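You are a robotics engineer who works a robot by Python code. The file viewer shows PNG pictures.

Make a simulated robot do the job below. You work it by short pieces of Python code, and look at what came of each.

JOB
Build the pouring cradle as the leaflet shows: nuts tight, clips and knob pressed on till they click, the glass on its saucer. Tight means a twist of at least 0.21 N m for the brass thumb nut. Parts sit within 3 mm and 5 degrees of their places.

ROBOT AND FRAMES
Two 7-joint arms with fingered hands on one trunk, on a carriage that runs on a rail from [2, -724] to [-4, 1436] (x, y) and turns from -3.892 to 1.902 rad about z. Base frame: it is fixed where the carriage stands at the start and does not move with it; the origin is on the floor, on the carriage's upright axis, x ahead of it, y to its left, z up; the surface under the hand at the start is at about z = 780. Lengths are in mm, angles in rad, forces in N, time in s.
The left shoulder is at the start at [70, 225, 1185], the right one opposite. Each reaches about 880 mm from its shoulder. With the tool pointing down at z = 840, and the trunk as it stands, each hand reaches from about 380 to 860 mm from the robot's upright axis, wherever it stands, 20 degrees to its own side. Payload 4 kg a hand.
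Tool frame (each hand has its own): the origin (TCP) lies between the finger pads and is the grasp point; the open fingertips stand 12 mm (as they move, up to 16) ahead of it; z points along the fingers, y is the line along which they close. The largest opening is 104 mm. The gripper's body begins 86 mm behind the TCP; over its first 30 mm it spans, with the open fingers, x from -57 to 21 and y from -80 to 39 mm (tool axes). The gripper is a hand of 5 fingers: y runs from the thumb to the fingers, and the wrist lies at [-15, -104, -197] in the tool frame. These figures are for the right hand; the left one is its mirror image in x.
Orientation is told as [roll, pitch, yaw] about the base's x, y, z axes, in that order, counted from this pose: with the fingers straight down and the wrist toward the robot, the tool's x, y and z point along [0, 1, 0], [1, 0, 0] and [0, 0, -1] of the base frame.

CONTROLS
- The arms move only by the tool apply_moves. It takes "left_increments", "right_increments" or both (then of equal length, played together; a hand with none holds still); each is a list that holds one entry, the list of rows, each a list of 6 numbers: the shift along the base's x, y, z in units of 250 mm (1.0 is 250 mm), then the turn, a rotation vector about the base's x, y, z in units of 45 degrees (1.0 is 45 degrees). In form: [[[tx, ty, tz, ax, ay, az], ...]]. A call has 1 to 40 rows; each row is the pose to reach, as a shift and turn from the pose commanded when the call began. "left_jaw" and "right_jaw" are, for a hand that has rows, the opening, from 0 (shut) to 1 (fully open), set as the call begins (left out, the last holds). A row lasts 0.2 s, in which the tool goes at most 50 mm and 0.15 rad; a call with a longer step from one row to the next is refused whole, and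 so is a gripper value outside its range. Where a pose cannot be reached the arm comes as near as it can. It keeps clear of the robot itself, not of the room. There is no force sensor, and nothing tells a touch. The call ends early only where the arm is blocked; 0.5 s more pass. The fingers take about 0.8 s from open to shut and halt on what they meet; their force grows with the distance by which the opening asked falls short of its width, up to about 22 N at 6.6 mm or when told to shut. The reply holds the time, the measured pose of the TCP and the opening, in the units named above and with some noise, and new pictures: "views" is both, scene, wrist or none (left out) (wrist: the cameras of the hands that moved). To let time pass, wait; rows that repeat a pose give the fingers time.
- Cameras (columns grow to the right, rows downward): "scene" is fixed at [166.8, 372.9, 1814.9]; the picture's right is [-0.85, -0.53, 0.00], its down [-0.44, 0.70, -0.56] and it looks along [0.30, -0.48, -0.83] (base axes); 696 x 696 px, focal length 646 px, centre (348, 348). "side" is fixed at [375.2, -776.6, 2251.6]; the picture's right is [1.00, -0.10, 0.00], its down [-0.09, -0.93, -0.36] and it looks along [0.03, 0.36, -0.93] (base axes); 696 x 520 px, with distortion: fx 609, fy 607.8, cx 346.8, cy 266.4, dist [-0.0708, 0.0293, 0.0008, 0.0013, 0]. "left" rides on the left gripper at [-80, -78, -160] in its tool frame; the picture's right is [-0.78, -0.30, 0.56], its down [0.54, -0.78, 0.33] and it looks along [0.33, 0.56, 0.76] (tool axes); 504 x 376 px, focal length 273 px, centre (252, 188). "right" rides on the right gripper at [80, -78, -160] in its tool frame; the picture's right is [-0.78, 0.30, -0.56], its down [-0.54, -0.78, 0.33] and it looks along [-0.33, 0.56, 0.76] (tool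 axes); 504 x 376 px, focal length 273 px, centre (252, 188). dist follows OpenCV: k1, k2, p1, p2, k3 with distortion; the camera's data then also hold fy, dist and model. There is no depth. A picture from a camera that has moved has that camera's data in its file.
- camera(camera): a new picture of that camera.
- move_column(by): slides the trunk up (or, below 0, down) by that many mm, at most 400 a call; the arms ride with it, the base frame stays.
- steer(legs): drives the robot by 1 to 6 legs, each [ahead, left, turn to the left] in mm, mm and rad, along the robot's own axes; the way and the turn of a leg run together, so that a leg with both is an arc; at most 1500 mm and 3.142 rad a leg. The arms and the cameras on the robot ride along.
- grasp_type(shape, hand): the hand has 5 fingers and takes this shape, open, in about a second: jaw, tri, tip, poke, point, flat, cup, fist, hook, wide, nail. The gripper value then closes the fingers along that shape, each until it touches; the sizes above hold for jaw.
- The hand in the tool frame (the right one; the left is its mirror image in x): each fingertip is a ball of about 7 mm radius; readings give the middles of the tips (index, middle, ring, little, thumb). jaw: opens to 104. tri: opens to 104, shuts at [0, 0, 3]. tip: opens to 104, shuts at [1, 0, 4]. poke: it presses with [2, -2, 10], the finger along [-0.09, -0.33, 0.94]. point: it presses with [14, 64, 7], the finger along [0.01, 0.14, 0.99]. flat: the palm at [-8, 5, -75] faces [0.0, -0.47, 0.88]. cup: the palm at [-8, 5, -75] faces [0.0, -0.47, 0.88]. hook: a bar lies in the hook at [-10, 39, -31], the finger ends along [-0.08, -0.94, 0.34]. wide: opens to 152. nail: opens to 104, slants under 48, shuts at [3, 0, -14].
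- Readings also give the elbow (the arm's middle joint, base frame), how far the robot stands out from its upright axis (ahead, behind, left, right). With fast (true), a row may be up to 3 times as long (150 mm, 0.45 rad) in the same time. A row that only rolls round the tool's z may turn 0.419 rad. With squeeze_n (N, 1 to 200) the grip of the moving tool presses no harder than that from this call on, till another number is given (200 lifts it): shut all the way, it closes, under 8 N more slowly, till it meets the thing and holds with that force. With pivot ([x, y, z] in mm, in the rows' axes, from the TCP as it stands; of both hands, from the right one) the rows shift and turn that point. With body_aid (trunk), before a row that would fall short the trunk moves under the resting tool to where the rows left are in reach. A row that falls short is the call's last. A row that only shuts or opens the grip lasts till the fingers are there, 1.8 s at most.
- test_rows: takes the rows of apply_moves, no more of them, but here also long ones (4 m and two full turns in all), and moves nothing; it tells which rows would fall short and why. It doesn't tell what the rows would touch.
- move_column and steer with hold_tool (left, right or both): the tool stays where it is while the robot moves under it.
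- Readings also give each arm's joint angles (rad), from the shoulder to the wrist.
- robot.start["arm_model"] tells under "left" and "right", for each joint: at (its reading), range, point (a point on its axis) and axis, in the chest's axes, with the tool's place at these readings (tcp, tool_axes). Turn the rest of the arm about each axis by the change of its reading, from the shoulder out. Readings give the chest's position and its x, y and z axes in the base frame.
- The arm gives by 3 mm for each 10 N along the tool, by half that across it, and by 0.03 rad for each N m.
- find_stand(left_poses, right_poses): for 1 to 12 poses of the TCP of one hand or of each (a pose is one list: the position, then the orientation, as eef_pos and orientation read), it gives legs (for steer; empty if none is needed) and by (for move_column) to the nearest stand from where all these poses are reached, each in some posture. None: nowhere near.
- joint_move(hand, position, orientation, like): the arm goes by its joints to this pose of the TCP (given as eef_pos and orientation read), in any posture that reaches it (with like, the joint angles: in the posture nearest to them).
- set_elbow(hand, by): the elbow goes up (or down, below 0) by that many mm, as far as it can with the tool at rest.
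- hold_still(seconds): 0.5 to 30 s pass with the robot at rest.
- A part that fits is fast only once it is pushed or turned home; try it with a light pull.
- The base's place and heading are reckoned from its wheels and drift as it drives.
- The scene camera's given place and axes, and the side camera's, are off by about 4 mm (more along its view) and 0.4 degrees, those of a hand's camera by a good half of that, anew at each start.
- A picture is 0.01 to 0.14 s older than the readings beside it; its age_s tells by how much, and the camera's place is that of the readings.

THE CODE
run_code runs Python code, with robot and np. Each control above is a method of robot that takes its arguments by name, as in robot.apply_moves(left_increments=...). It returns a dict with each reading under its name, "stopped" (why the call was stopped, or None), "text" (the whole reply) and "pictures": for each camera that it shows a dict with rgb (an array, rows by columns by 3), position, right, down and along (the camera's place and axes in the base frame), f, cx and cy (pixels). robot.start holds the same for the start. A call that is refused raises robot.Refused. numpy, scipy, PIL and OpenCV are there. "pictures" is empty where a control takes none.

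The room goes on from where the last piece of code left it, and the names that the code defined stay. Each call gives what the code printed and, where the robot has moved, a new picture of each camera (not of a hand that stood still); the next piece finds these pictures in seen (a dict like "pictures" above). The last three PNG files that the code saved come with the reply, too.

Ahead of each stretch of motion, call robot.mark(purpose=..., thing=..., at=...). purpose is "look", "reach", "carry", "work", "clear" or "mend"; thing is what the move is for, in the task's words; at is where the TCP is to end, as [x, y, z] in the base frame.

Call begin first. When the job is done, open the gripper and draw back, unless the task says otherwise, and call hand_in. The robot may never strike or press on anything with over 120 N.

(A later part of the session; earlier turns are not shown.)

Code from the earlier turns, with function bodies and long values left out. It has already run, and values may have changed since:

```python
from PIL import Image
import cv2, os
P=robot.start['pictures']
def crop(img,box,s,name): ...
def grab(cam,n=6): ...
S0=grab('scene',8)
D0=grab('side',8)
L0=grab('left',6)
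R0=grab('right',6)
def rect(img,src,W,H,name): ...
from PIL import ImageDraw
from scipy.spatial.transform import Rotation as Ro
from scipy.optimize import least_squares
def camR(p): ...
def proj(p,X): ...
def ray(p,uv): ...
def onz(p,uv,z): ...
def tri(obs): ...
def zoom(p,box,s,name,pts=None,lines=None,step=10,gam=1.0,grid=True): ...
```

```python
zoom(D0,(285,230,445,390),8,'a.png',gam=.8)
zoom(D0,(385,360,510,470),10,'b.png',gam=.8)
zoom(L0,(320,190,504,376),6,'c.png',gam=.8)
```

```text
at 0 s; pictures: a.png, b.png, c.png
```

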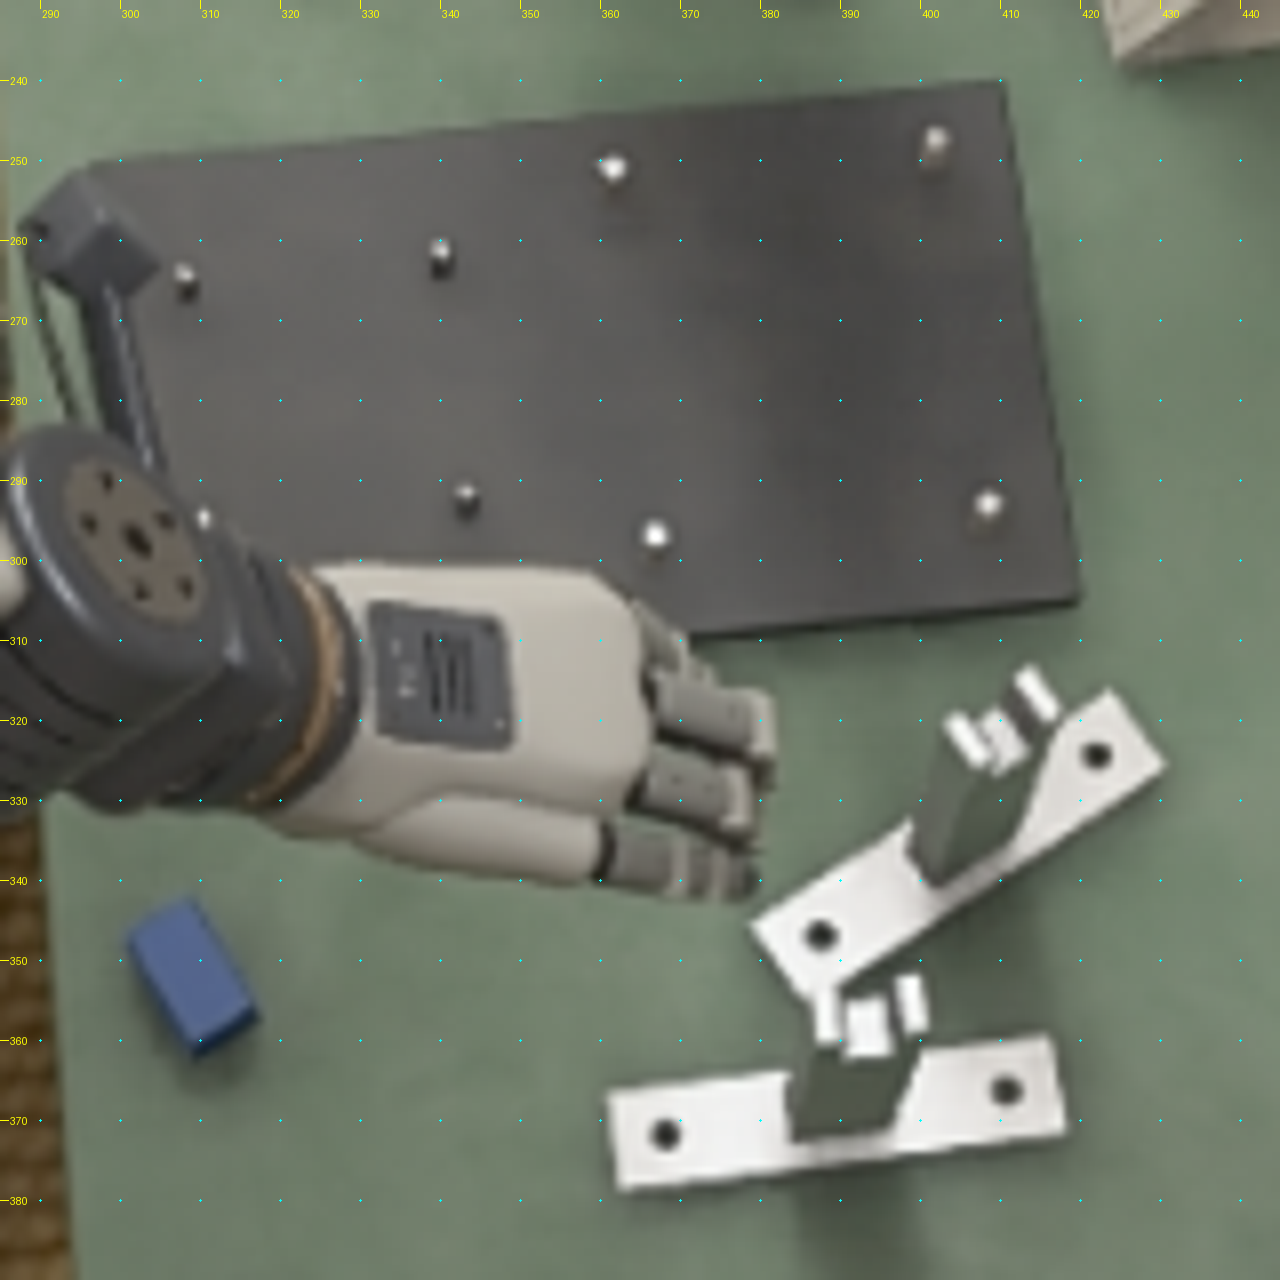

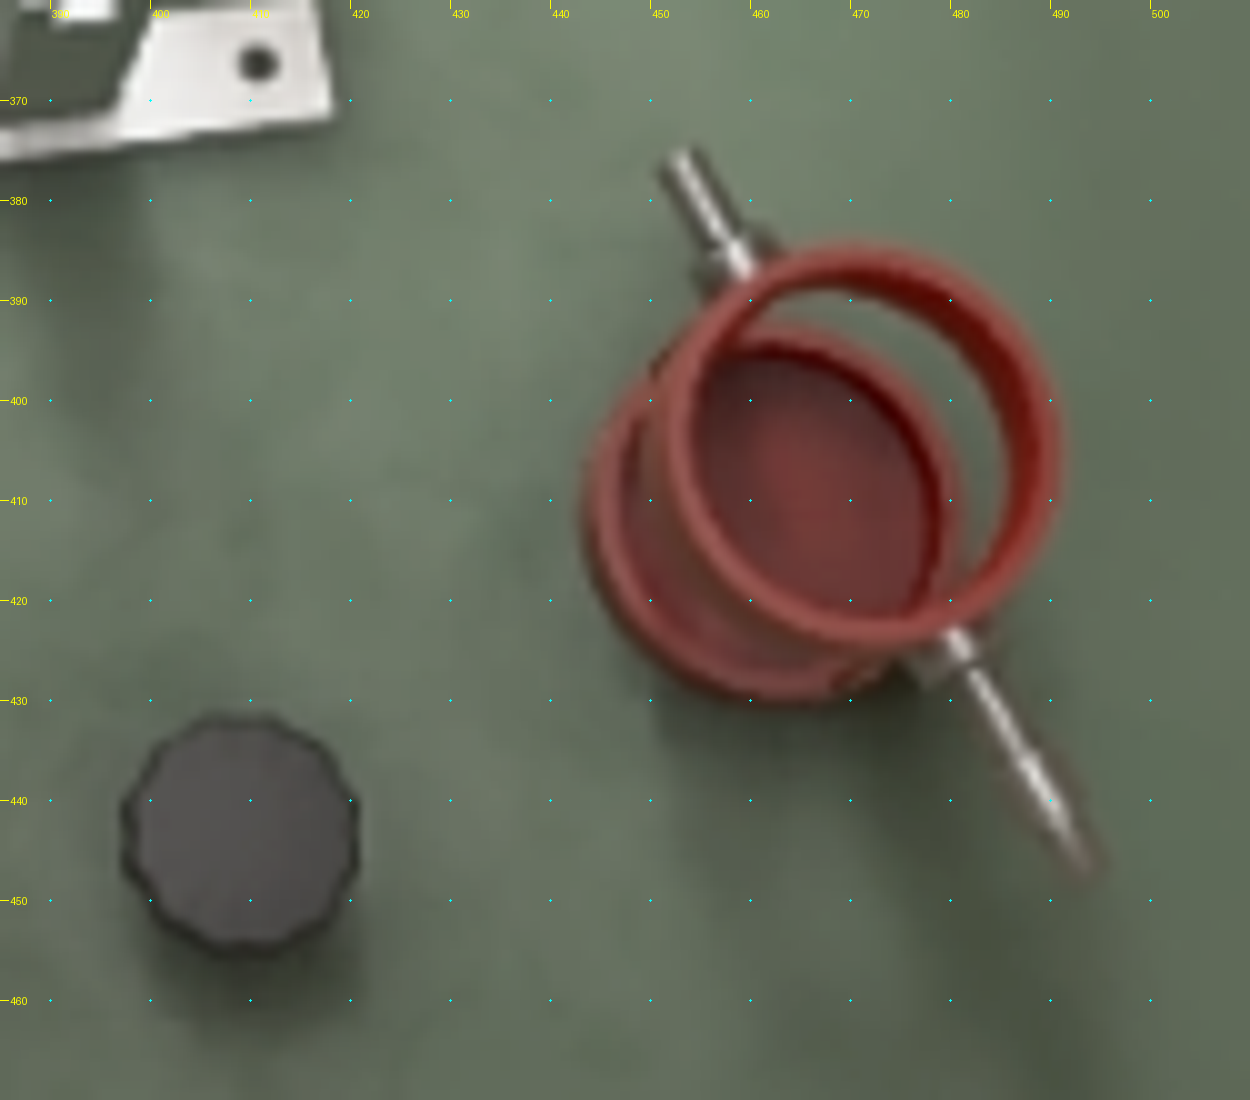

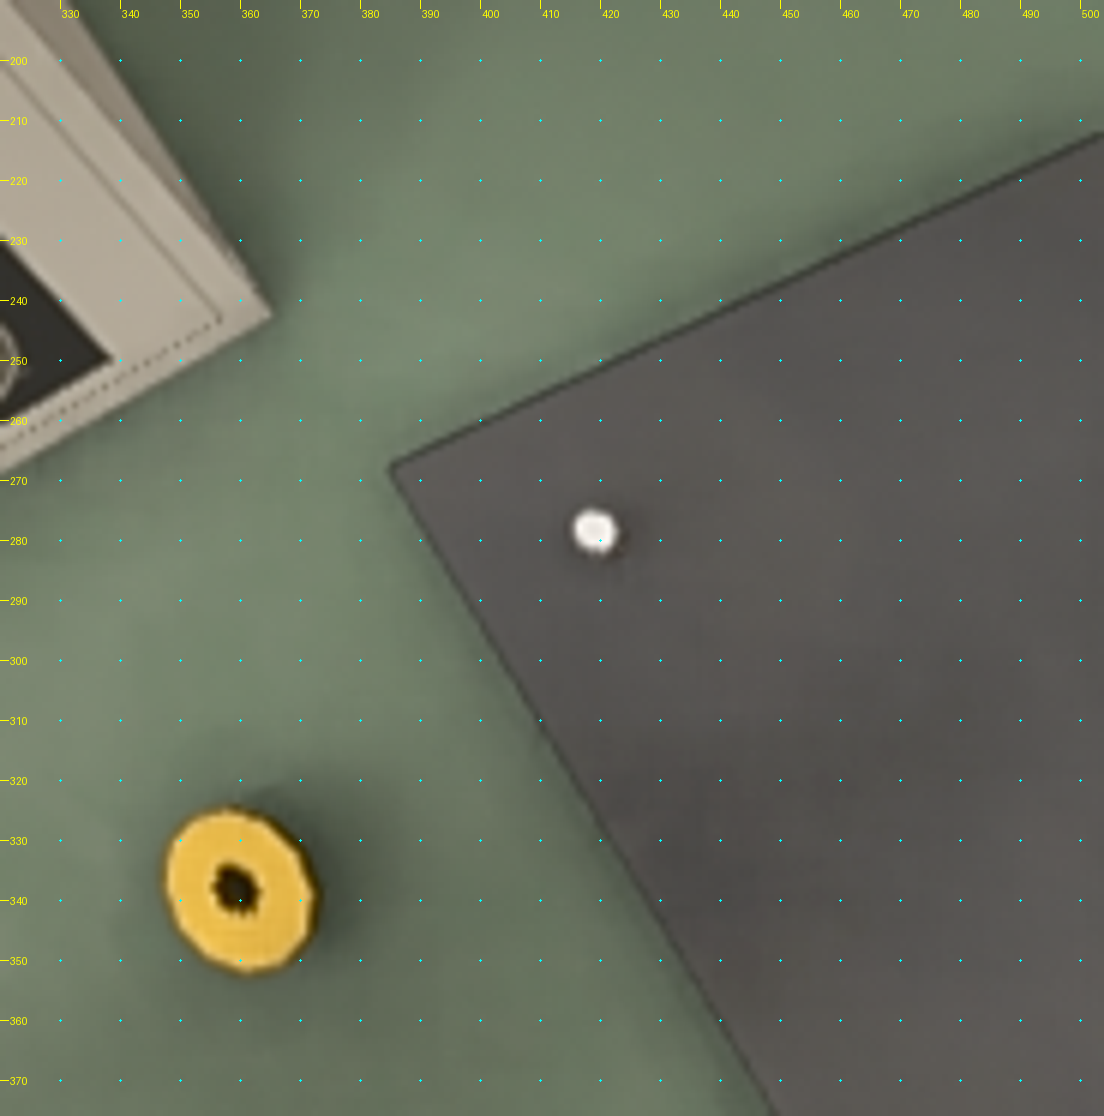

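```python
VIEWS={'S0':('scene',S0),'D0':('side',D0),'R0':('right',R0),'L0':('left',L0)}
OBS=[]
def add(view,d,sig=0.5):
    for k,uv in d.items(): OBS.append((view,k,np.array(uv,float),sig))
add('S0',dict(sFR=(353.6,298.2),sNR=(400.4,320.0),sFL=(319.9,343.0),sNL=(367.6,367.0),pFR=(421.3,342.1),pNR=(460.9,361.0),pFL=(400.6,374.0),pNL=(440.9,394.1),
 cFR=(349.4,290.1),cNR=(484.4,353.9),Af=(362.4,274.9),An=(412.8,277.4),Bf=(403.6,251.4),Bn=(448.5,270.1),Atf=(384.6,226.9),Atn=(397.6,227.5),Btf=(427.4,208.8),Btn=(438.9,213.3),
 n1=(306.7,391.3)))
add('D0',dict(sFL=(402.0,247.3),sNL=(361.6,250.9),sFR=(408.5,292.9),sNR=(366.9,296.9),pFL=(340.1,261.3),pNL=(308.1,264.3),pFR=(343.3,291.5),pNR=(310.5,294.6),
 cFL=(410.4,240.0),cFR=(420.0,304.5),Af=(422.1,324.4),An=(387.6,346.9),Bf=(410.8,366.3),Bn=(368.3,371.9),Atf=(414.5,316.6),Atn=(405.9,322.4),Btf=(399,355.4),Btn=(388.3,356.8),
 n1=(385.4,218.8)))
add('R0',dict(sFL=(52.3,70.3),sFR=(138,127.8),sNR=(95,180.8),pFR=(45,210.5),cFL=(46.3,55.5),cFR=(159.5,132.8),cNR=(16.8,328.5),Af=(185.3,152),An=(186,211.8),Bf=(225,203.5),Bn=(202.3,260),
 Atf=(228.3,131.3),Atn=(229.5,149),Btf=(270,197),Btn=(264.8,213.5)))
add('L0',dict(sFL=(419.2,278.3),cFL=(385,267.8),n1=(359.3,338)))
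# nut hole centres by centroid
def holecen(p,uv,r=3.5):
    g=p['f32'][...,0]; u0,v0=uv
    for it in range(4):
        V,U=np.mgrid[int(v0)-8:int(v0)+9,int(u0)-8:int(u0)+9]
        m=((U+.5-u0)**2+(V+.5-v0)**2)<r*r
        w=np.clip(np.percentile(g[V,U][m],85)-g[V,U],0,None)*m
        u0=(w*(U+.5)).sum()/w.sum(); v0=(w*(V+.5)).sum()/w.sum()
    return (u0,v0)
sn=dict(n2=(328.3,435),n3=(378,444),n4=(375,506.5)); dn=dict(n2=(353.2,203.6),n3=(323.4,216.4),n4=(301.4,185.4))
add('S0',{k:holecen(S0,v,4.5) for k,v in sn.items()}); add('D0',{k:holecen(D0,v,3) for k,v in dn.items()})
CAL={c:np.zeros(6) for c in ['scene','side','left','right']}
def corr(p,cam,c=None):
    c=CAL[cam] if c is None else c
    R=camR(p); q=dict(p); q['position']=p['position']+R.T@c[:3]
    R2=Ro.from_rotvec(np.radians(c[3:])).as_matrix()@R
    q['right'],q['down'],q['along']=R2; return q
PTS={}
def bundle(extra=None,verbose=True):
    names=sorted({o[1] for o in OBS}); 
    names=[n for n in names if len({o[0] for o in OBS if o[1]==n})>1]
    cams=list(CAL)
    X0=[PTS[n] if n in PTS else tri([(corr(VIEWS[o[0]][1],VIEWS[o[0]][0]),o[2]) for o in OBS if o[1]==n])[0] for n in names]
    idx={n:i for i,n in enumerate(names)}
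    byv={}
    for o in OBS:
        if o[1] in idx: byv.setdefault(o[0],[]).append(o)
    sg={'scene':[4,4,7,.4,.4,.4],'side':[4,4,7,.4,.4,.4],'left':[2,2,3,.25,.25,.25],'right':[2,2,3,.25,.25,.25]}
    def f(x):
        C=x[:24].reshape(4,6); X=x[24:].reshape(-1,3); r=[]
        for v,os_ in byv.items():
            cam,p=VIEWS[v]; q=corr(p,cam,C[cams.index(cam)])
            uv=proj(q,X[[idx[o[1]] for o in os_]])
            r.append(((uv-np.array([o[2] for o in os_]))/np.array([o[3] for o in os_])[:,None]).ravel())
        for i,c in enumerate(cams): r.append(C[i]/sg[c])
        if extra: r.append(np.array(extra({n:X[i] for n,i in idx.items()})))
        return np.concatenate(r)
    s=least_squares(f,np.r_[np.array([CAL[c] for c in cams]).ravel(),np.array(X0).ravel()],loss='soft_l1',f_scale=1.5)
    for i,c in enumerate(cams): CAL[c]=s.x[6*i:6*i+6]
    for n,i in idx.items(): PTS[n]=s.x[24+3*i:27+3*i]
    J=s.jac; cov=np.linalg.inv(J.T@J); sd=np.sqrt(np.diag(cov))
    if verbose:
        print('rms',np.sqrt(np.mean(s.fun**2)))
        for i,c in enumerate(cams): print(c,CAL[c],sd[6*i:6*i+6])
        for n,i in idx.items(): print(n,PTS[n],sd[24+3*i:27+3*i])
    for v,os_ in byv.items():
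        cam,p=VIEWS[v]; q=corr(p,cam)
        for o in os_:
            e=proj(q,PTS[o[1]])[0]-o[2]
            if np.abs(e).max()>2*o[3]: print('  big',v,o[1],e)
def level(X):
    r=[]
    for grp in (['sFL','sFR','sNL','sNR'],['pFL','pFR','pNL','pNR'],['cFL','cFR','cNR'],['Af','An','Bf','Bn'],['Atf','Atn','Btf','Btn'],['n1','n2','n3','n4']):
        z=np.array([X[g][2] for g in grp if g in X]); r+=list((z-z.mean())/0.2)
    return r
bundle(level)
d=lambda a,b:np.linalg.norm(PTS[a]-PTS[b])
print(d('Af','An'),d('Bf','Bn'),d('sFL','sNL'),d('sFR','sNR'),d('sFL','sFR'),d('sNL','sNR'),d('cFL','cFR'),d('cFR','cNR'),d('Atf','Atn'))
```

```text
rms 0.2591822582893955
scene [-0.31  1.59  0.89  0.3  -0.07 -0.36] [3.33 3.61 4.79 0.18 0.17 0.2 ]
side [ 0.41 -0.16  0.64  0.03  0.17 -0.03] [3.53 3.53 5.6  0.14 0.14 0.21]
left [-0.19 -0.17 -0.42 -0.01  0.03  0.01] [1.75 1.72 2.58 0.23 0.23 0.23]
right [ 0.22  0.25  0.09  0.03 -0.05  0.16] [1.72 1.67 2.39 0.19 0.19 0.19]
Af [ 597.21 -383.65  786.3 ] [2.41 2.01 3.76]
An [ 504.58 -432.04  786.29] [2.2  2.06 3.76]
Atf [ 561.62 -402.02  928.8 ] [2.19 1.85 3.01]
Atn [ 539.86 -413.46  928.78] [2.13 1.86 3.01]
Bf [ 555.11 -485.47  786.29] [2.38 2.23 3.76]
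Bn [ 450.47 -488.52  786.28] [2.16 2.23 3.76]
Btf [ 515.08 -487.16  928.79] [2.15 2.06 3.01]
Btn [ 490.58 -487.7   928.77] [2.09 2.05 3.01]
cFL [ 597.32 -154.46  790.33] [2.27 2.02 3.67]
cFR [ 597.7  -332.9   790.31] [2.35 1.95 3.66]
cNR [ 299.06 -333.57  790.3 ] [2.03 1.92 3.66]
n1 [540.   -88.65 792.66] [2.13 2.09 3.57]
n2 [459.57 -35.21 792.64] [2.18 2.24 3.58]
n3 [376.66 -65.56 792.65] [2.09 2.18 3.58]
n4 [324.91  33.72 792.65] [2.19 2.42 3.58]
pFL [ 408.66 -202.78  805.83] [2.04 2.   3.47]
pFR [ 409.19 -284.71  805.83] [1.93 1.81 3.47]
pNL [ 326.61 -203.21  805.83] [2.04 2.05 3.47]
pNR [ 326.8  -285.4   805.83] [2.05 2.07 3.47]
sFL [ 570.32 -181.42  809.96] [2.12 1.89 3.44]
sFR [ 570.47 -305.8   809.97] [2.23 1.89 3.45]
sNL [ 466.39 -181.74  809.99] [2.07 2.   3.45]
sNR [ 466.65 -306.18  810.01] [1.98 1.82 3.45]
104.51463808067493 104.68362050207381 103.92846779341723 103.81216910829521 124.38234253416059 124.43772124532055 178.4360037992725 298.6402944966056 24.589615064782148
at 0 s; pictures: none, as the robot has not moved
```

```python
def V(n): return corr(VIEWS[n][1],VIEWS[n][0])
S,D,R,L=V('S0'),V('D0'),V('R0'),V('L0')
def frame(f,n):
    c=(PTS[f]+PTS[n])/2; e=PTS[f]-PTS[n]; a=np.arctan2(e[1],e[0]); return c,a
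cA,aA=frame('Af','An'); cB,aB=frame('Bf','Bn'); print(cA,np.degrees(aA),cB,np.degrees(aB))
def loc(X,c,a): return Ro.from_euler('z',-a).apply(X-c)
for uv in [(380,278.5),(395.2,279),(354.6,280.4),(420,283.2),(420.8,272),(355,269.5)]: print('S A',loc(onz(S,uv,786.3),cA,aA))
for uv in [(181.3,171),(181.5,189),(192,189.5),(176.2,141.8),(193.3,145.5),(176.2,221.8),(195.6,222.2)]: print('R A',loc(onz(R,uv,786.3),cA,aA))
for uv in [(383.8,372.8),(396.5,371.8),(360.8,366.5),(362.2,378.8),(418.2,371.5),(416,359.3)]: print('D B',loc(onz(D,uv,786.3),cB,aB))
for uv in [(222.5,127.8),(234,130.8),(233.8,135),(222.5,132),(223.3,145),(235.7,148.2),(235.5,153),(223.3,150)]: print('R At',loc(onz(R,uv,928.8),cA,aA))
for z in (905,908,910,912): print(z,loc(onz(S,(382,239.3),z),cA,aA),loc(onz(S,(394,239.3),z),cA,aA))
# nut
for uv in [(347.3,336),(372,339),(357.5,324.8),(361.5,351.8)]: print('nut r',np.linalg.norm(onz(L,uv,792.7)-PTS['n1']))
for uv in [(355.5,338),(363,339)]: print('hole r',np.linalg.norm(onz(L,uv,792.7)-PTS['n1']))
for uv in [(415.4,278),(423,278.5)]: print('stud r',np.linalg.norm(onz(L,uv,810)-PTS['sFL']))
for uv in [(200,260),(204.8,260)]: print('foot hole r',np.linalg.norm(onz(R,uv,786.3)-PTS['Bn']))
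print('cradle top',tri([(S,(391.4,155.3)),(D,(471.3,404.4))]))
print('cradle low rim',tri([(S,(388.7,193.3)),(D,(462.5,411))]))
print('short axle end',tri([(S,(386,186.2)),(D,(452.7,375.6))]))
print('long axle end',tri([(S,(397.2,131.5)),(D,(494,447.3))]))
print('knob top',tri([(S,(456.3,198.3)),(D,(409.1,443.3))]))
zoom(S0,(480,250,540,335),12,'a.png',gam=.7)
zoom(D0,(290,335,340,425),12,'b.png',gam=.7)
zoom(R0,(80,320,240,376),8,'c.png',gam=.7)
```

```text
[ 550.9  -407.84  786.3 ] 27.584739273134137 [ 502.79 -486.99  786.28] 1.6719669444333214
S A [15.22  7.16  0.  ]
S A [-16.11   6.48   0.  ]
S A [67.24 15.61  0.  ]
S A [-67.2   14.39   0.  ]
S A [-68.72 -15.83   0.  ]
S A [ 68.19 -13.83   0.  ]
R A [16.26  7.13  0.  ]
R A [-15.1    7.04   0.  ]
R A [-13.79 -10.69   0.  ]
R A [68.51 15.58  0.  ]
R A [ 68.48 -14.91   0.  ]
R A [-69.01  15.76   0.  ]
R A [-68.11 -15.48   0.  ]
D B [-15.14  -7.51   0.02]
D B [15.72 -8.96  0.02]
D B [-68.31  14.75   0.02]
D B [-68.93 -15.47   0.02]
D B [ 67.99 -14.87   0.02]
D B [67.59 15.49  0.02]
R At [ 15.3    7.93 142.5 ]
R At [ 15.47  -8.58 142.5 ]
R At [  9.14  -7.75 142.5 ]
R At [  9.21   8.34 142.5 ]
R At [ -8.87   8.45 142.5 ]
R At [ -9.34  -8.92 142.5 ]
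R At [-16.18  -8.04 142.5 ]
R At [-15.74   8.91 142.5 ]
905 [ 15.9    9.64 118.7 ] [ -6.96   8.17 118.7 ]
908 [ 15.92  12.48 121.7 ] [ -6.86  11.01 121.7 ]
910 [ 15.93  14.38 123.7 ] [ -6.8   12.91 123.7 ]
912 [ 15.95  16.27 125.7 ] [ -6.74  14.81 125.7 ]
nut r 13.828099131678234
nut r 14.015847060317599
nut r 13.869591869906749
nut r 13.911591245031982
hole r 4.405693222706854
hole r 4.092257812518451
stud r 3.611968891742573
stud r 3.3771012567754455
foot hole r 3.997537300187892
foot hole r 3.8969123423002423
cradle top (array([ 660.36, -606.54,  910.05]), [array([0., 0.]), array([ 0., -0.])])
cradle low rim (array([ 660.14, -606.16,  804.39]), [array([0.2, 0.1]), array([ 0.2, -0.1])])
short axle end (array([ 632.98, -536.63,  891.86]), [array([0., 0.]), array([ 0., -0.])])
long axle end (array([ 697.6 , -700.55,  893.33]), [array([-0.1, -0. ]), array([-0.1,  0. ])])
knob top (array([ 524.24, -667.42,  807.06]), [array([-0.4, -0.1]), array([-0.4,  0.1])])
at 0 s; pictures: a.png, b.png, c.png
```

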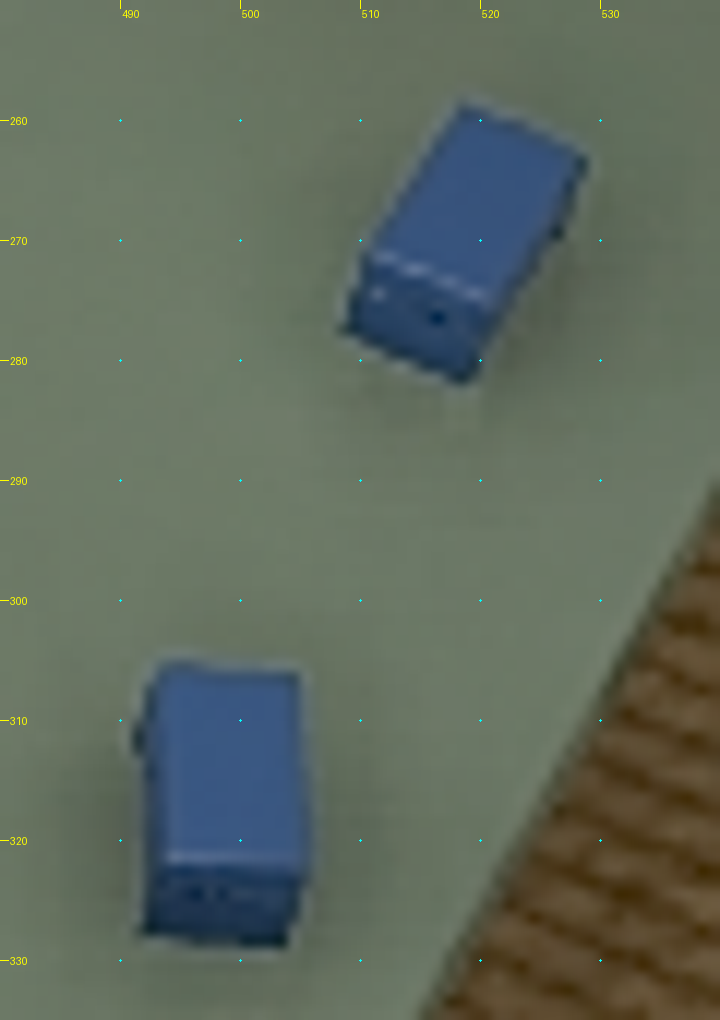

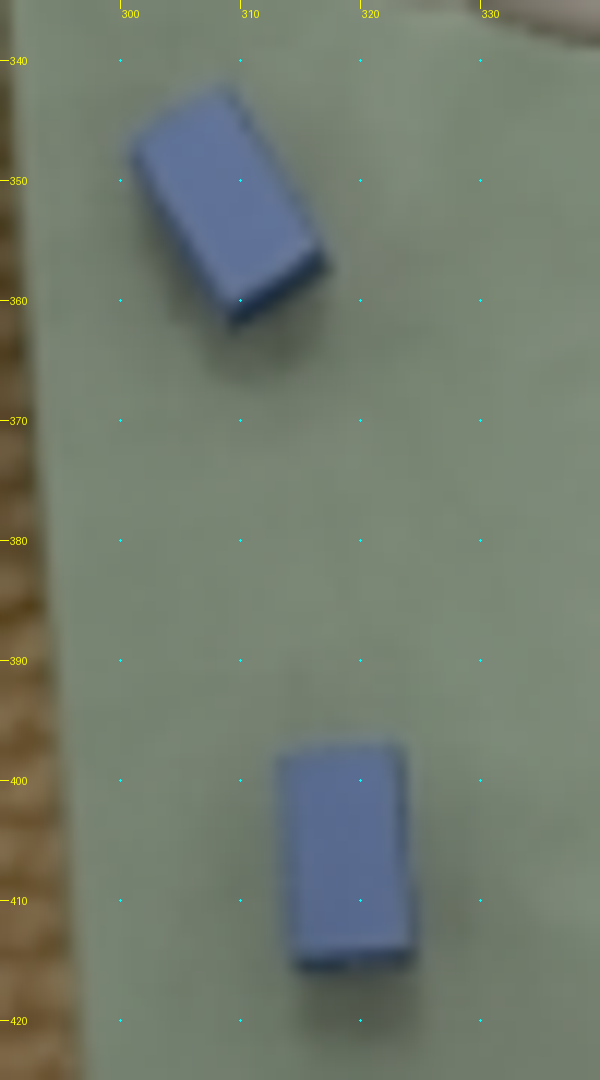

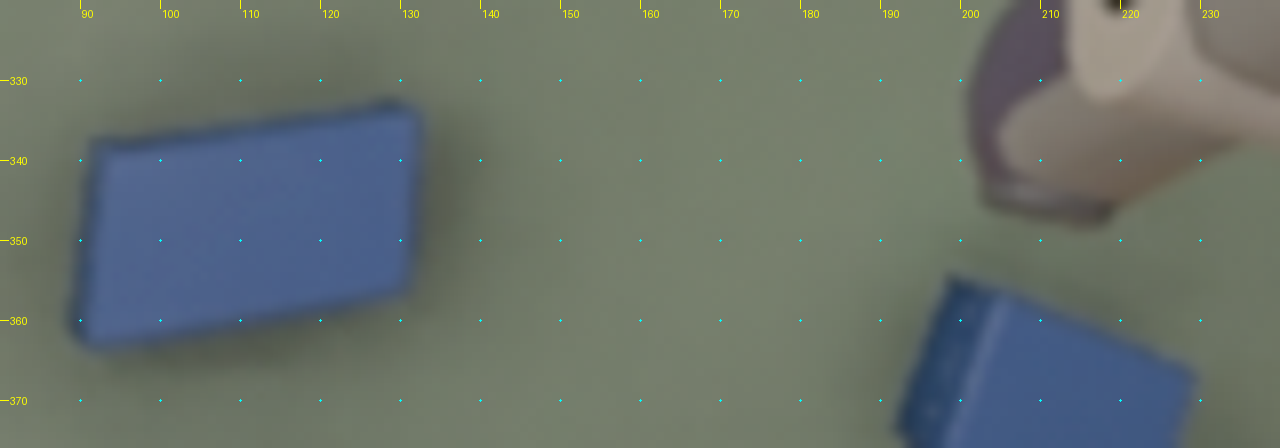

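```python
print('glass base',onz(D,(361,160.8),786))
for z in (850,860,870,880): print(' rim',z,onz(D,(359.3,149),z), np.linalg.norm(onz(D,(344.2,148),z)-onz(D,(359.3,149),z)))
print('saucer',tri([(S,(225,563.5)),(D,(350.5,119.5))]))
print('leaflet',onz(D,(424.6,237.4),781),onz(D,(396,107),781),onz(S,(143.5,540.5),781),tri([(S,(189.5,223)),(L,(200.7,46.7))]))
print('wall',onz(S,(378,106.5),781),onz(S,(0,516),781),'table',onz(S,(597,188),781),onz(D,(274,80),781))
K1=[tri([(S,a),(D,b),(R,c)]) for a,b,c in [((493.3,321.8),(308.8,342.2),(91,337.2)),((505.8,322.3),(300.7,347),(89.5,363.6)),((504.8,306),(309,360.3),(131.3,356.5)),((493.2,305),(317,355.3),(132.7,332.8))]]
for k in K1: print(k)
K2=[tri([(S,a),(D,b)]) for a,b in [((510.7,271),(323.3,396.8)),((521,274.8),(313,397.7)),((529,263),(314.2,415)),((518.4,258.3),(324.5,414.2))]]
for k in K2: print(k)

R00=np.array([[0,1,0],[1,0,0],[0,0,-1.]])
def RT(yaw=0,pitch=0,roll=0): return Ro.from_euler('xyz',[roll,pitch,yaw],degrees=True).as_matrix()@R00
def rpy(Rm): return Ro.from_matrix(Rm@R00.T).as_euler('xyz')
am=robot.start['arm_model']
CMD={h:[np.array(am[h]['tcp'])+np.array([0,0.2,1186.0]),RT()] for h in('left','right')}
CT={}
for h,p in(('left',L0),('right',R0)):
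    Rt_=np.array(am[h]['tool_axes']).T
    CT[h]=(Rt_.T@(p['position']-CMD[h][0]),camR(p)@Rt_)
print(CT)
def rows_of(h,poses):
    p0,R0_=CMD[h]
    return [[*((np.array(p)-p0)/250),*(Ro.from_matrix(Rm@R0_.T).as_rotvec()/(np.pi/4))] for p,Rm in poses]
from scipy.interpolate import PchipInterpolator
def path(h,wps,v=45,w=0.13,n=None,start=None,blend=25,ease=True):
    """smooth path through waypoints [(p,R)], corners rounded; v mm/row, w rad/row"""
    P_=[start or CMD[h]]+[(np.array(p,float),Rm) for p,Rm in wps]
    ps=[];qs=[];ts=[];t=0
    for (a,Ra),(b,Rb) in zip(P_[:-1],P_[1:]):
        rv=Ro.from_matrix(Rb@Ra.T).as_rotvec(); c=max(np.linalg.norm(b-a)/v,np.linalg.norm(rv)/w,1e-3)
        m=max(2,int(c*20))
        for s in np.arange(m)/m:
            ps.append(a+(b-a)*s); qs.append(Ro.from_matrix(Ro.from_rotvec(rv*s).as_matrix()@Ra).as_quat()); ts.append(t+c*s)
        t+=c
    ps.append(P_[-1][0]); qs.append(Ro.from_matrix(P_[-1][1]).as_quat()); ts.append(t)
    ps=np.array(ps);qs=np.array(qs);ts=np.array(ts)
    for i in range(1,len(qs)):
        if qs[i]@qs[i-1]<0: qs[i]*=-1
    ramp=2.0 if ease else 0.0
    N=n or int(np.ceil(t+ramp))
    tt=np.linspace(0,N,N*50+1); vel=np.minimum(1,np.minimum(tt,N-tt)/max(min(ramp,N/2),1e-6)); s=np.cumsum(vel); s=(s-s[0])/(s[-1]-s[0])*t
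    out=[]
    for k in range(1,N+1):
        sk=s[k*50]; hw=min(blend/v,sk,t-sk); u=np.linspace(sk-hw,sk+hw,9)
        p=np.array([np.interp(u,ts,ps[:,j]).mean() for j in range(3)]); q=np.array([np.interp(u,ts,qs[:,j]).mean() for j in range(4)])
        out.append((p,Ro.from_quat(q).as_matrix()))
    return out
def test(h,poses):
    r=robot.test_rows(**{h+'_increments':[[list(map(float,x)) for x in rows_of(h,poses)]]}); return r['text']
gA=np.array([cA[0],cA[1],886.]); yA=90+np.degrees(aA)
print(test('right',path('right',[(gA+[0,0,90],RT(yA)),(gA,RT(yA))])))
print(test('right',path('right',[(gA+[0,0,90],RT(yA)),([518,-181,915],RT(90))])))
```

```text
glass base [494.06  98.58 786.  ]
 rim 850 [488.14  97.16 850.  ] 40.526083361314036
 rim 860 [487.34  90.93 860.  ] 40.23683084353155
 rim 870 [486.54  84.7  870.  ] 39.947578325749035
 rim 880 [485.73  78.46 880.  ] 39.65832580796657
saucer (array([478.53, 234.64, 790.7 ]), [array([0.3, 0.1]), array([ 0.2, -0.1])])
leaflet [ 637.39 -146.8   781.  ] [614.11 271.61 781.  ] [616.1  272.58 781.  ] (array([ 789.59, -141.3 , 1043.46]), [array([0.1, 0.4]), array([-0.2, -0.8])])
wall [ 852.76 -893.54  781.  ] [844.53 364.5  781.  ] table [ 270.2  -893.22  781.  ] [266.4  403.52 781.  ]
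(array([ 313.55, -403.22,  798.63]), [array([-0.2,  0.6]), array([ 0. , -0.7]), array([2.2, 1. ])])
(array([ 292.29, -414.42,  799.85]), [array([-0.1,  0.3]), array([-0.2, -0.4]), array([ 1.7, -0.2])])
(array([ 310.12, -450.38,  800.82]), [array([-0., -0.]), array([-0.2,  0. ]), array([ 0.1, -0.4])])
(array([ 330.91, -439.82,  801.48]), [array([-0.3,  0. ]), array([ 0. , -0.1]), array([0.1, 0.6])])
(array([ 337.13, -540.99,  799.67]), [array([-0.3, -0.1]), array([-0.2,  0.1])])
(array([ 313.78, -540.96,  801.58]), [array([0.2, 0.1]), array([ 0.2, -0. ])])
(array([ 312.93, -581.26,  799.25]), [array([0., 0.]), array([ 0., -0.])])
(array([ 336.96, -581.72,  799.4 ]), [array([-0.1, -0. ]), array([-0.1,  0. ])])
{'left': (array([ -81.21,  -77.31, -158.99]), array([[-0.78, -0.3 ,  0.56],
       [ 0.54, -0.78,  0.33],
       [ 0.33,  0.55,  0.76]])), 'right': (array([  80.38,  -78.07, -160.27]), array([[-0.78,  0.3 , -0.56],
       [-0.53, -0.78,  0.33],
       [-0.33,  0.56,  0.76]]))}
right hand would fall short: row 19, 20 (row 19: joint 1, 2 at its end (1 is at the shoulder); short by 34.0 mm and 0.0 rad; another posture of the arm reaches the last pose; with body_aid the robot looks for a place from which the rows are in reach)
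right fingertips at the last pose, as now bent (base frame): [[519.0, -359.0, 882.0], [533.0, -351.0, 881.0], [548.0, -343.0, 885.0], [563.0, -338.0, 904.0], [578.0, -460.0, 883.0]]
every row is in reach
right fingertips at the last pose, as now bent (base frame): [[512.0, -123.0, 911.0], [529.0, -122.0, 910.0], [546.0, -122.0, 914.0], [561.0, -124.0, 933.0], [518.0, -240.0, 912.0]]
at 0 s; pictures: scene, side
```

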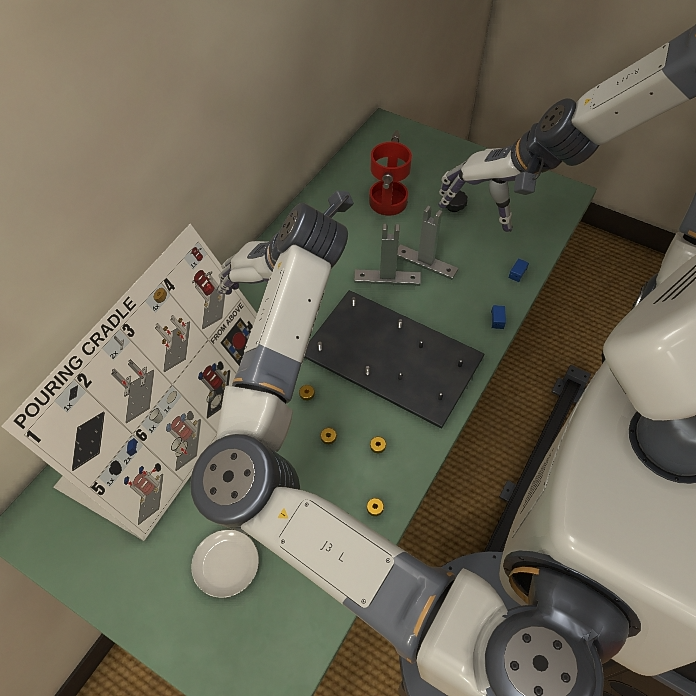

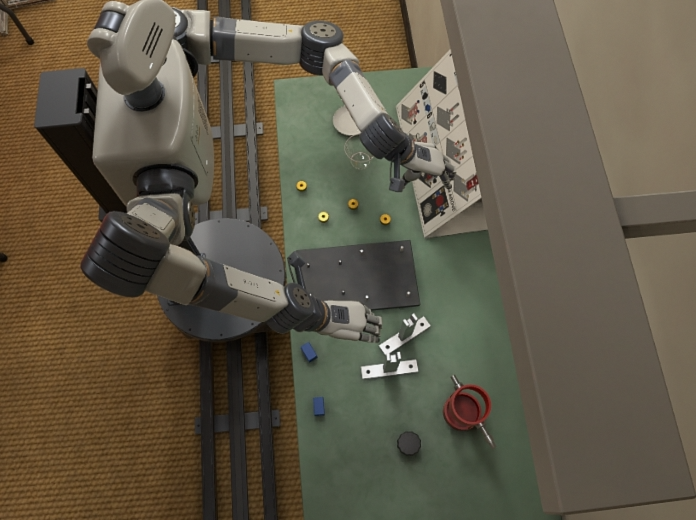

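```python
CHEST=np.array([0,0.2,1186.0]); HEAD=0.0
def fk(h,q,pts=False):
    m=am[h]; Rr=np.eye(3); t=np.zeros(3); P_=[]
    for i in range(7):
        a=np.array(m['axis'][i]); a=a/np.linalg.norm(a); p=np.array(m['point'][i])
        P_.append(Rr@p+t)
        Ri=Ro.from_rotvec(a*(q[i]-m['at'][i])).as_matrix()
        t=Rr@(p-Ri@p)+t; Rr=Rr@Ri
    Rc=Ro.from_euler('z',HEAD).as_matrix()
    pos=Rc@(Rr@np.array(m['tcp'])+t)+CHEST; Rm=Rc@Rr@np.array(m['tool_axes']).T
    if pts: return pos,Rm,np.array(P_)@Rc.T+CHEST
    return pos,Rm
def ik(h,p,Rm,q0,wq=0.5):
    rg=np.array(am[h]['range']); q0=np.clip(q0,rg[:,0]+1e-4,rg[:,1]-1e-4)
    def f(q):
        a,b=fk(h,q); return np.r_[a-p,300*Ro.from_matrix(b@Rm.T).as_rotvec(),wq*(q-q0)]
    s=least_squares(f,q0,bounds=(rg[:,0],rg[:,1]),max_nfev=60); return s.x,np.linalg.norm(s.fun[:6])
rng=np.random.default_rng(0)
def postures(h,p,Rm,n=25):
    rg=np.array(am[h]['range']); out=[]
    for i in range(n):
        q,e=ik(h,np.array(p,float),Rm,rng.uniform(rg[:,0],rg[:,1]))
        if e<1: out.append((np.min(np.r_[q-rg[:,0],rg[:,1]-q]),q,fk(h,q,True)[2][3]))
    out.sort(key=lambda x:-x[0]); return out
for nm,p,Rm in [('start',CMD['right'][0],RT()),('A',gA,RT(yA)),('Lpost',[518,-181,895],RT(90)),('B',[503,-487,886],RT(92)),('nearL',[466,-181,803],RT(-90)),('farR',[570,-306,803],RT(90))]:
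    print(nm)
    for m,q,e in postures('right',p,Rm)[:7]: print('  %.2f'%m,q,e.round())
```

```text
start
  0.26 [ 2.53 -0.02  2.22  2.26 -1.41 -0.88 -2.18] [ 275. -233. 1458.]
  0.26 [ 1.02  1.89 -1.01  2.26 -1.74  0.91 -2.61] [  -1. -553. 1242.]
  0.26 [ 1.22  1.86 -1.17  2.26 -1.76  0.98 -2.63] [  -0. -556. 1220.]
  0.26 [2.6  0.04 2.27 2.26 1.7  0.78 0.94] [ 255. -252. 1471.]
  0.26 [-0.65  1.23  0.94  2.26  1.27 -1.35  0.41] [  21. -551. 1101.]
  0.26 [ 0.72  1.97 -0.81  2.26  1.44 -0.77  0.56] [   2. -544. 1283.]
  0.26 [ 0.9   1.91 -0.93  2.26  1.42 -0.86  0.54] [  -0. -550. 1257.]
A
  0.39 [ 1.53  0.86 -1.9   0.88 -0.8   1.61  1.01] [ 305. -471. 1171.]
  0.35 [ 1.46  0.88 -1.73  0.88  2.24 -1.66 -2.1 ] [ 301. -473. 1156.]
  0.23 [ 1.25  0.87 -1.27  0.88 -1.19  1.78  1.12] [ 294. -471. 1117.]
  0.22 [1.71 0.16 2.34 0.88 1.06 1.72 0.25] [ 402. -293. 1219.]
  0.21 [ 1.22  0.86 -1.2   0.88 -1.23  1.8   1.12] [ 294. -470. 1111.]
  0.17 [ 1.17  0.84 -1.08  0.88  1.83 -1.84 -2.01] [ 293. -467. 1100.]
  0.13 [1.58 0.07 2.   0.88 1.4  1.88 0.19] [ 408. -266. 1180.]
Lpost
  0.84 [ 1.18  0.91 -1.3   1.65 -1.29  1.14  2.17] [ 279. -481. 1105.]
  0.78 [ 1.5   0.92 -1.75  1.66  2.08 -0.95 -1.07] [ 292. -483. 1167.]
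  0.76 [ 1.03  0.87 -1.08  1.65 -1.39  1.25  2.19] [ 274. -473. 1073.]
  0.47 [ 0.74  0.69 -0.61  1.65 -1.65  1.53  2.21] [ 264. -432.  998.]
  0.42 [ 1.78  0.85 -2.15  1.65 -0.79  0.79  1.92] [ 305. -468. 1224.]
  0.40 [ 0.69  0.63 -0.51  1.66  1.43 -1.61 -0.94] [ 263. -417.  981.]
  0.35 [ 0.67  0.59 -0.46  1.66  1.39 -1.65 -0.95] [ 262. -407.  972.]
B
  0.55 [ 1.45  1.18 -1.74  1.06  2.31 -1.46 -1.86] [ 217. -531. 1165.]
  0.55 [ 1.44  1.18 -1.72  1.06 -0.84  1.46  1.28] [ 217. -531. 1163.]
  0.51 [ 1.32  1.18 -1.52  1.06 -0.92  1.5   1.32] [ 214. -531. 1150.]
  0.50 [ 1.31  1.18 -1.51  1.06  2.21 -1.5  -1.82] [ 213. -531. 1149.]
  0.46 [ 1.58  1.16 -1.95  1.06  2.41 -1.42 -1.9 ] [ 222. -529. 1180.]
  0.44 [ 1.13  1.16 -1.22  1.06 -1.05  1.56  1.36] [ 210. -530. 1128.]
  0.35 [ 0.93  1.12 -0.87  1.06 -1.22  1.66  1.4 ] [ 209. -524. 1099.]
nearL
  0.15 [ 1.75  0.24 -2.41  1.77 -1.61  1.4  -0.1 ] [ 401. -292. 1232.]
  0.04 [ 0.21 -0.36 -0.14  1.77  2.08  1.96 -1.8 ] [ 155. -102.  880.]
  0.00 [ 1.53  0.41 -2.1   1.77  1.31 -1.69  3.  ] [ 387. -346. 1162.]
  0.00 [ 0.22 -0.31 -0.18  1.77  2.14  2.01 -1.77] [ 159. -119.  875.]
  0.00 [ 0.22 -0.31 -0.18  1.77 -1.   -2.01  1.37] [ 159. -119.  875.]
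  0.00 [ 0.2  -0.4  -0.1   1.77  2.04  1.92 -1.82] [152. -90. 884.]
  0.00 [ 0.22 -0.31 -0.18  1.77 -1.   -2.01  1.37] [ 159. -119.  875.]
farR
  0.85 [ 1.21  0.88 -1.54  1.14 -1.    1.15  1.59] [ 288. -473. 1103.]
  0.74 [ 1.02  0.85 -1.2   1.14  1.93 -1.27 -1.49] [ 277. -468. 1068.]
  0.54 [ 1.47  0.84 -2.03  1.14 -0.64  1.01  1.44] [ 309. -466. 1153.]
  0.44 [ 1.42  0.85 -1.94  1.14  2.43 -1.04 -1.67] [ 304. -468. 1144.]
  0.35 [ 0.68  0.58 -0.34  1.13 -1.83  1.66  1.67] [ 266. -405.  974.]
  0.31 [ 0.67  0.55 -0.28  1.14  1.26 -1.7  -1.48] [ 266. -397.  968.]
  0.30 [ 1.58 -0.09  2.26  1.14  1.59  1.51  0.52] [ 410. -209. 1178.]
at 0 s; pictures: none, as the robot has not moved
```

```python
hovA=gA+[0,0,115]
robot.mark(purpose='reach',thing='first post',at=[float(x) for x in gA])
r=robot.grasp_type(shape='tri',hand='right'); print(r['text'])
q0=np.array(r['right_joint angles'])
qA,e=ik('right',hovA,RT(yA),np.array([1.4,0.9,-1.6,1.0,-0.9,1.5,1.05])); print(qA,e)
for s in np.linspace(0,1,9):
    p,Rm,J=fk('right',q0+(qA-q0)*s,True); print(p.round(),np.degrees(rpy(Rm)).round(),J[3].round(),J[5].round())
```

```text
t: 0.9
left_eef_pos: [613.0, -110.6, 1004.3]
left_orientation: [0.001, 0.001, 0.002]
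left_width: 103.9
left_shape: jaw
left_fingertips: [[-5.6, 58.4, 3.1], [11.3, 59.6, 3.7], [28.0, 59.2, -0.1], [42.5, 57.7, -19.3], [0.5, -59.7, 1.3]]
left_joint angles: [1.401, -0.017, -1.292, 1.33, 0.716, -1.593, 1.218]
left_elbow: [408.0, 201.2, 1135.5]
right_eef_pos: [405.4, -429.3, 1019.5]
right_orientation: [0.002, -0.001, 0.001]
right_width: 102.1
right_shape: tri
right_fingertips: [[9.0, 58.3, 2.2], [-8.8, 58.9, 3.7], [-25.0, -8.2, -50.1], [-36.4, -8.9, -55.9], [-0.4, -59.1, 1.6]]
right_joint angles: [-0.03, 2.56, -0.616, 2.257, 0.457, 0.026, 1.864]
right_elbow: [94.5, -419.8, 1459.4]
trunk travel left (down, up): [-680.0, 260.0]
robot x, y, heading: [1.4, 3.0, 0.001]
stands out: [689.0, 228.0, 1656.0, 945.0]
chest position: [-0.0, 0.4, 1186.2]
chest axes: [[1.0, 0.0, 0.0], [0.0, 1.0, 0.0], [0.0, 0.0, 1.0]]
[ 1.62  0.92 -1.63  0.95 -0.94  1.84  1.2 ] 0.0004468678025815525
[ 404. -429. 1021.] [-0. -0.  0.] [  95. -421. 1463.] [ 300. -444. 1218.]
[ 423. -459. 1044.] [  5. -10.   9.] [  44. -475. 1415.] [ 294. -511. 1218.]
[ 430. -479. 1043.] [  6. -18.  20.] [  17. -518. 1351.] [ 293. -567. 1196.]
[ 437. -484. 1021.] [  5. -23.  33.] [  19. -547. 1282.] [ 309. -605. 1159.]
[ 450. -472.  990.] [  2. -26.  49.] [  48. -563. 1220.] [ 348. -621. 1121.]
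[ 470. -448.  962.] [ -3. -25.  67.] [ 100. -564. 1174.] [ 407. -615. 1096.]
[ 495. -424.  948.] [ -6. -20.  86.] [ 165. -550. 1154.] [ 479. -589. 1098.]
[ 523. -409.  957.] [ -5. -11. 103.] [ 233. -523. 1162.] [ 552. -547. 1131.]
[ 551. -408. 1001.] [ -0.   0. 118.] [ 292. -483. 1196.] [ 613. -493. 1198.]
at 1 s; pictures: scene, side
```

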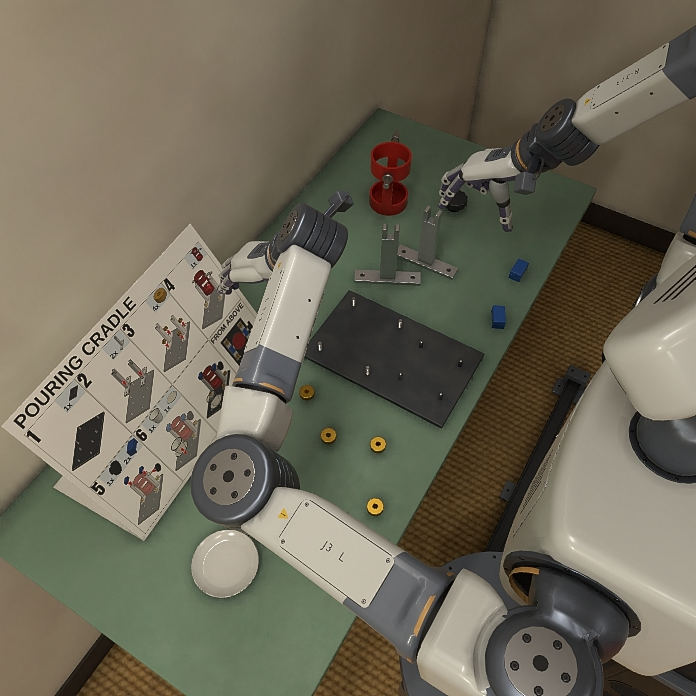

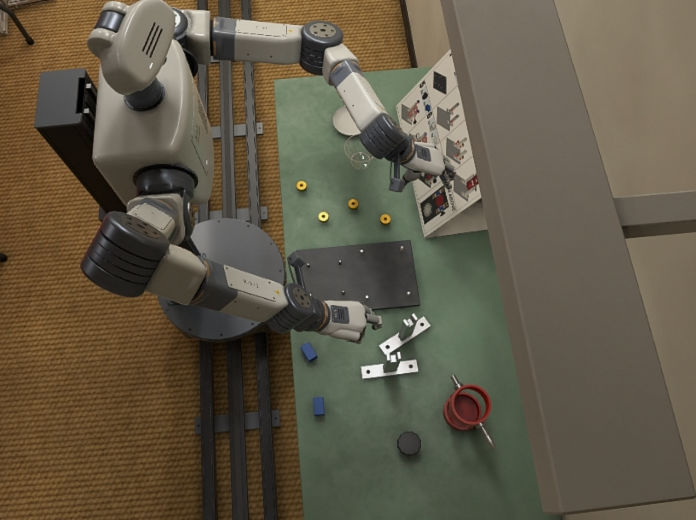

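```python
hovA=gA+[0,0,165]
qA,e=ik('right',hovA,RT(yA),np.array([1.55,0.9,-1.5,1.0,-0.9,1.7,1.1])); print(qA,e)
lo=1e9
for s in np.linspace(0,1,21):
    p,Rm,J=fk('right',q0+(qA-q0)*s,True); lo=min(lo,*(p+Rm@np.array(x) for x in [[0,-60,10]]).__iter__().__next__()[2:],(p+Rm@np.array([0,60,10]))[2])
print('lowest tip',lo)
LAST={}
def show(r,h=None):
    LAST.update({k:v for k,v in r.items() if k not in('pictures','text')})
    print('t',r.get('t'),'stopped',r['stopped'],'chest',r.get('chest position'))
    for hh in([h] if h else ['left','right']):
        p=np.array(r[hh+'_eef_pos']); Rm=Ro.from_euler('xyz',r[hh+'_orientation']).as_matrix()@R00
        print(hh,p,'d',p-CMD[hh][0],'drot',np.degrees(Ro.from_matrix(Rm@CMD[hh][1].T).as_rotvec()),'w',r[hh+'_width'],'q',r[hh+'_joint angles'])
if lo>960:
    r=robot.joint_move(hand='right',position=[float(x) for x in hovA],orientation=[0,0,float(np.radians(yA))],like=[float(x) for x in qA])
    CMD['right']=[hovA.copy(),RT(yA)]
    show(r)
    for i in range(4):
        p=robot.camera(camera='right')['pictures']['right']; print(p['position'],p['along'].tolist(),p['right'].tolist())
```

```text
[ 1.68  0.9  -1.56  0.92 -0.96  1.94  1.26] 0.0003697802489630789
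lowest tip 950.5271494668805
at 1 s; pictures: none, as the robot has not moved
```

```python
best=None
for dz in (140,165):
  for q3 in (-1.3,-1.5,-1.7,-1.9):
    hv=gA+[0,0,dz]
    q,e=ik('right',hv,RT(yA),np.array([1.55+(-1.5-q3)*0.4,0.9,q3,0.95,-0.9,1.8,1.1]))
    lo=1e9
    for s in np.linspace(0,1,21):
        p,Rm=fk('right',q0+(q-q0)*s); lo=min(lo,(p+Rm@np.array([0,-60,10]))[2],(p+Rm@np.array([0,60,10]))[2])
    print(dz,q,round(e,2),round(lo))
```

```text
140 [ 1.56  0.91 -1.41  0.94 -1.05  1.94  1.27] 0.0 948
140 [ 1.63  0.91 -1.55  0.94 -0.97  1.9   1.24] 0.0 938
140 [ 1.7   0.91 -1.7   0.94 -0.89  1.86  1.21] 0.0 927
140 [ 1.77  0.9  -1.85  0.94 -0.81  1.83  1.18] 0.0 916
165 [ 1.6   0.9  -1.4   0.92 -1.05  1.98  1.29] 0.0 962
165 [ 1.67  0.9  -1.55  0.92 -0.97  1.94  1.27] 0.0 952
165 [ 1.74  0.9  -1.69  0.92 -0.89  1.91  1.24] 0.0 941
165 [ 1.81  0.89 -1.84  0.92 -0.81  1.87  1.2 ] 0.0 930
at 1 s; pictures: none, as the robot has not moved
```

```python
hv=np.array([515,-405,1025.]); yv=92
qA,e=ik('right',hv,RT(yv),np.array([1.3,0.95,-1.15,1.3,-1.1,1.7,1.7]))
lo=1e9
for s in np.linspace(0,1,21):
    p,Rm=fk('right',q0+(qA-q0)*s); lo=min(lo,(p+Rm@np.array([0,-60,10]))[2],(p+Rm@np.array([0,60,10]))[2])
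print(qA,e,lo)
if lo>962:
    r=robot.joint_move(hand='right',position=[float(x) for x in hv],orientation=[0,0,float(np.radians(yv))],like=[float(x) for x in qA])
    CMD['right']=[hv.copy(),RT(yv)]
    show(r)
    for i in range(4):
        p=robot.camera(camera='right')['pictures']['right']; print(p['position'],p['along'].tolist(),p['right'].tolist())
```

```text
[ 1.33  1.16 -1.1   1.33 -1.08  1.68  1.77] 0.0002868867300721231 990.2793326180573
t 4.2 stopped None chest [0.2, 0.6, 1186.7]
left [ 613.1 -110.6 1004.4] d [-0.4  0.  -0.6] drot [0.06 0.06 0.11] w 103.9 q [1.401, -0.017, -1.293, 1.33, 0.716, -1.593, 1.218]
right [ 515.2 -405.2 1025.3] d [ 0.2 -0.2  0.3] drot [0.06 0.06 0.13] w 102.1 q [1.304, 1.15, -1.066, 1.321, -1.094, 1.698, 1.777]
[ 438.  -486.  1184.9] [0.3139, 0.5654, -0.7629] [0.7661, 0.3238, 0.5552]
[ 438.  -486.  1184.9] [0.3139, 0.5654, -0.7629] [0.7661, 0.3238, 0.5552]
[ 438.  -486.  1184.9] [0.3139, 0.5654, -0.7629] [0.7661, 0.3238, 0.5552]
[ 438.  -486.  1184.9] [0.3139, 0.5654, -0.7629] [0.7661, 0.3238, 0.5552]
at 4 s; pictures: scene, right, side
```

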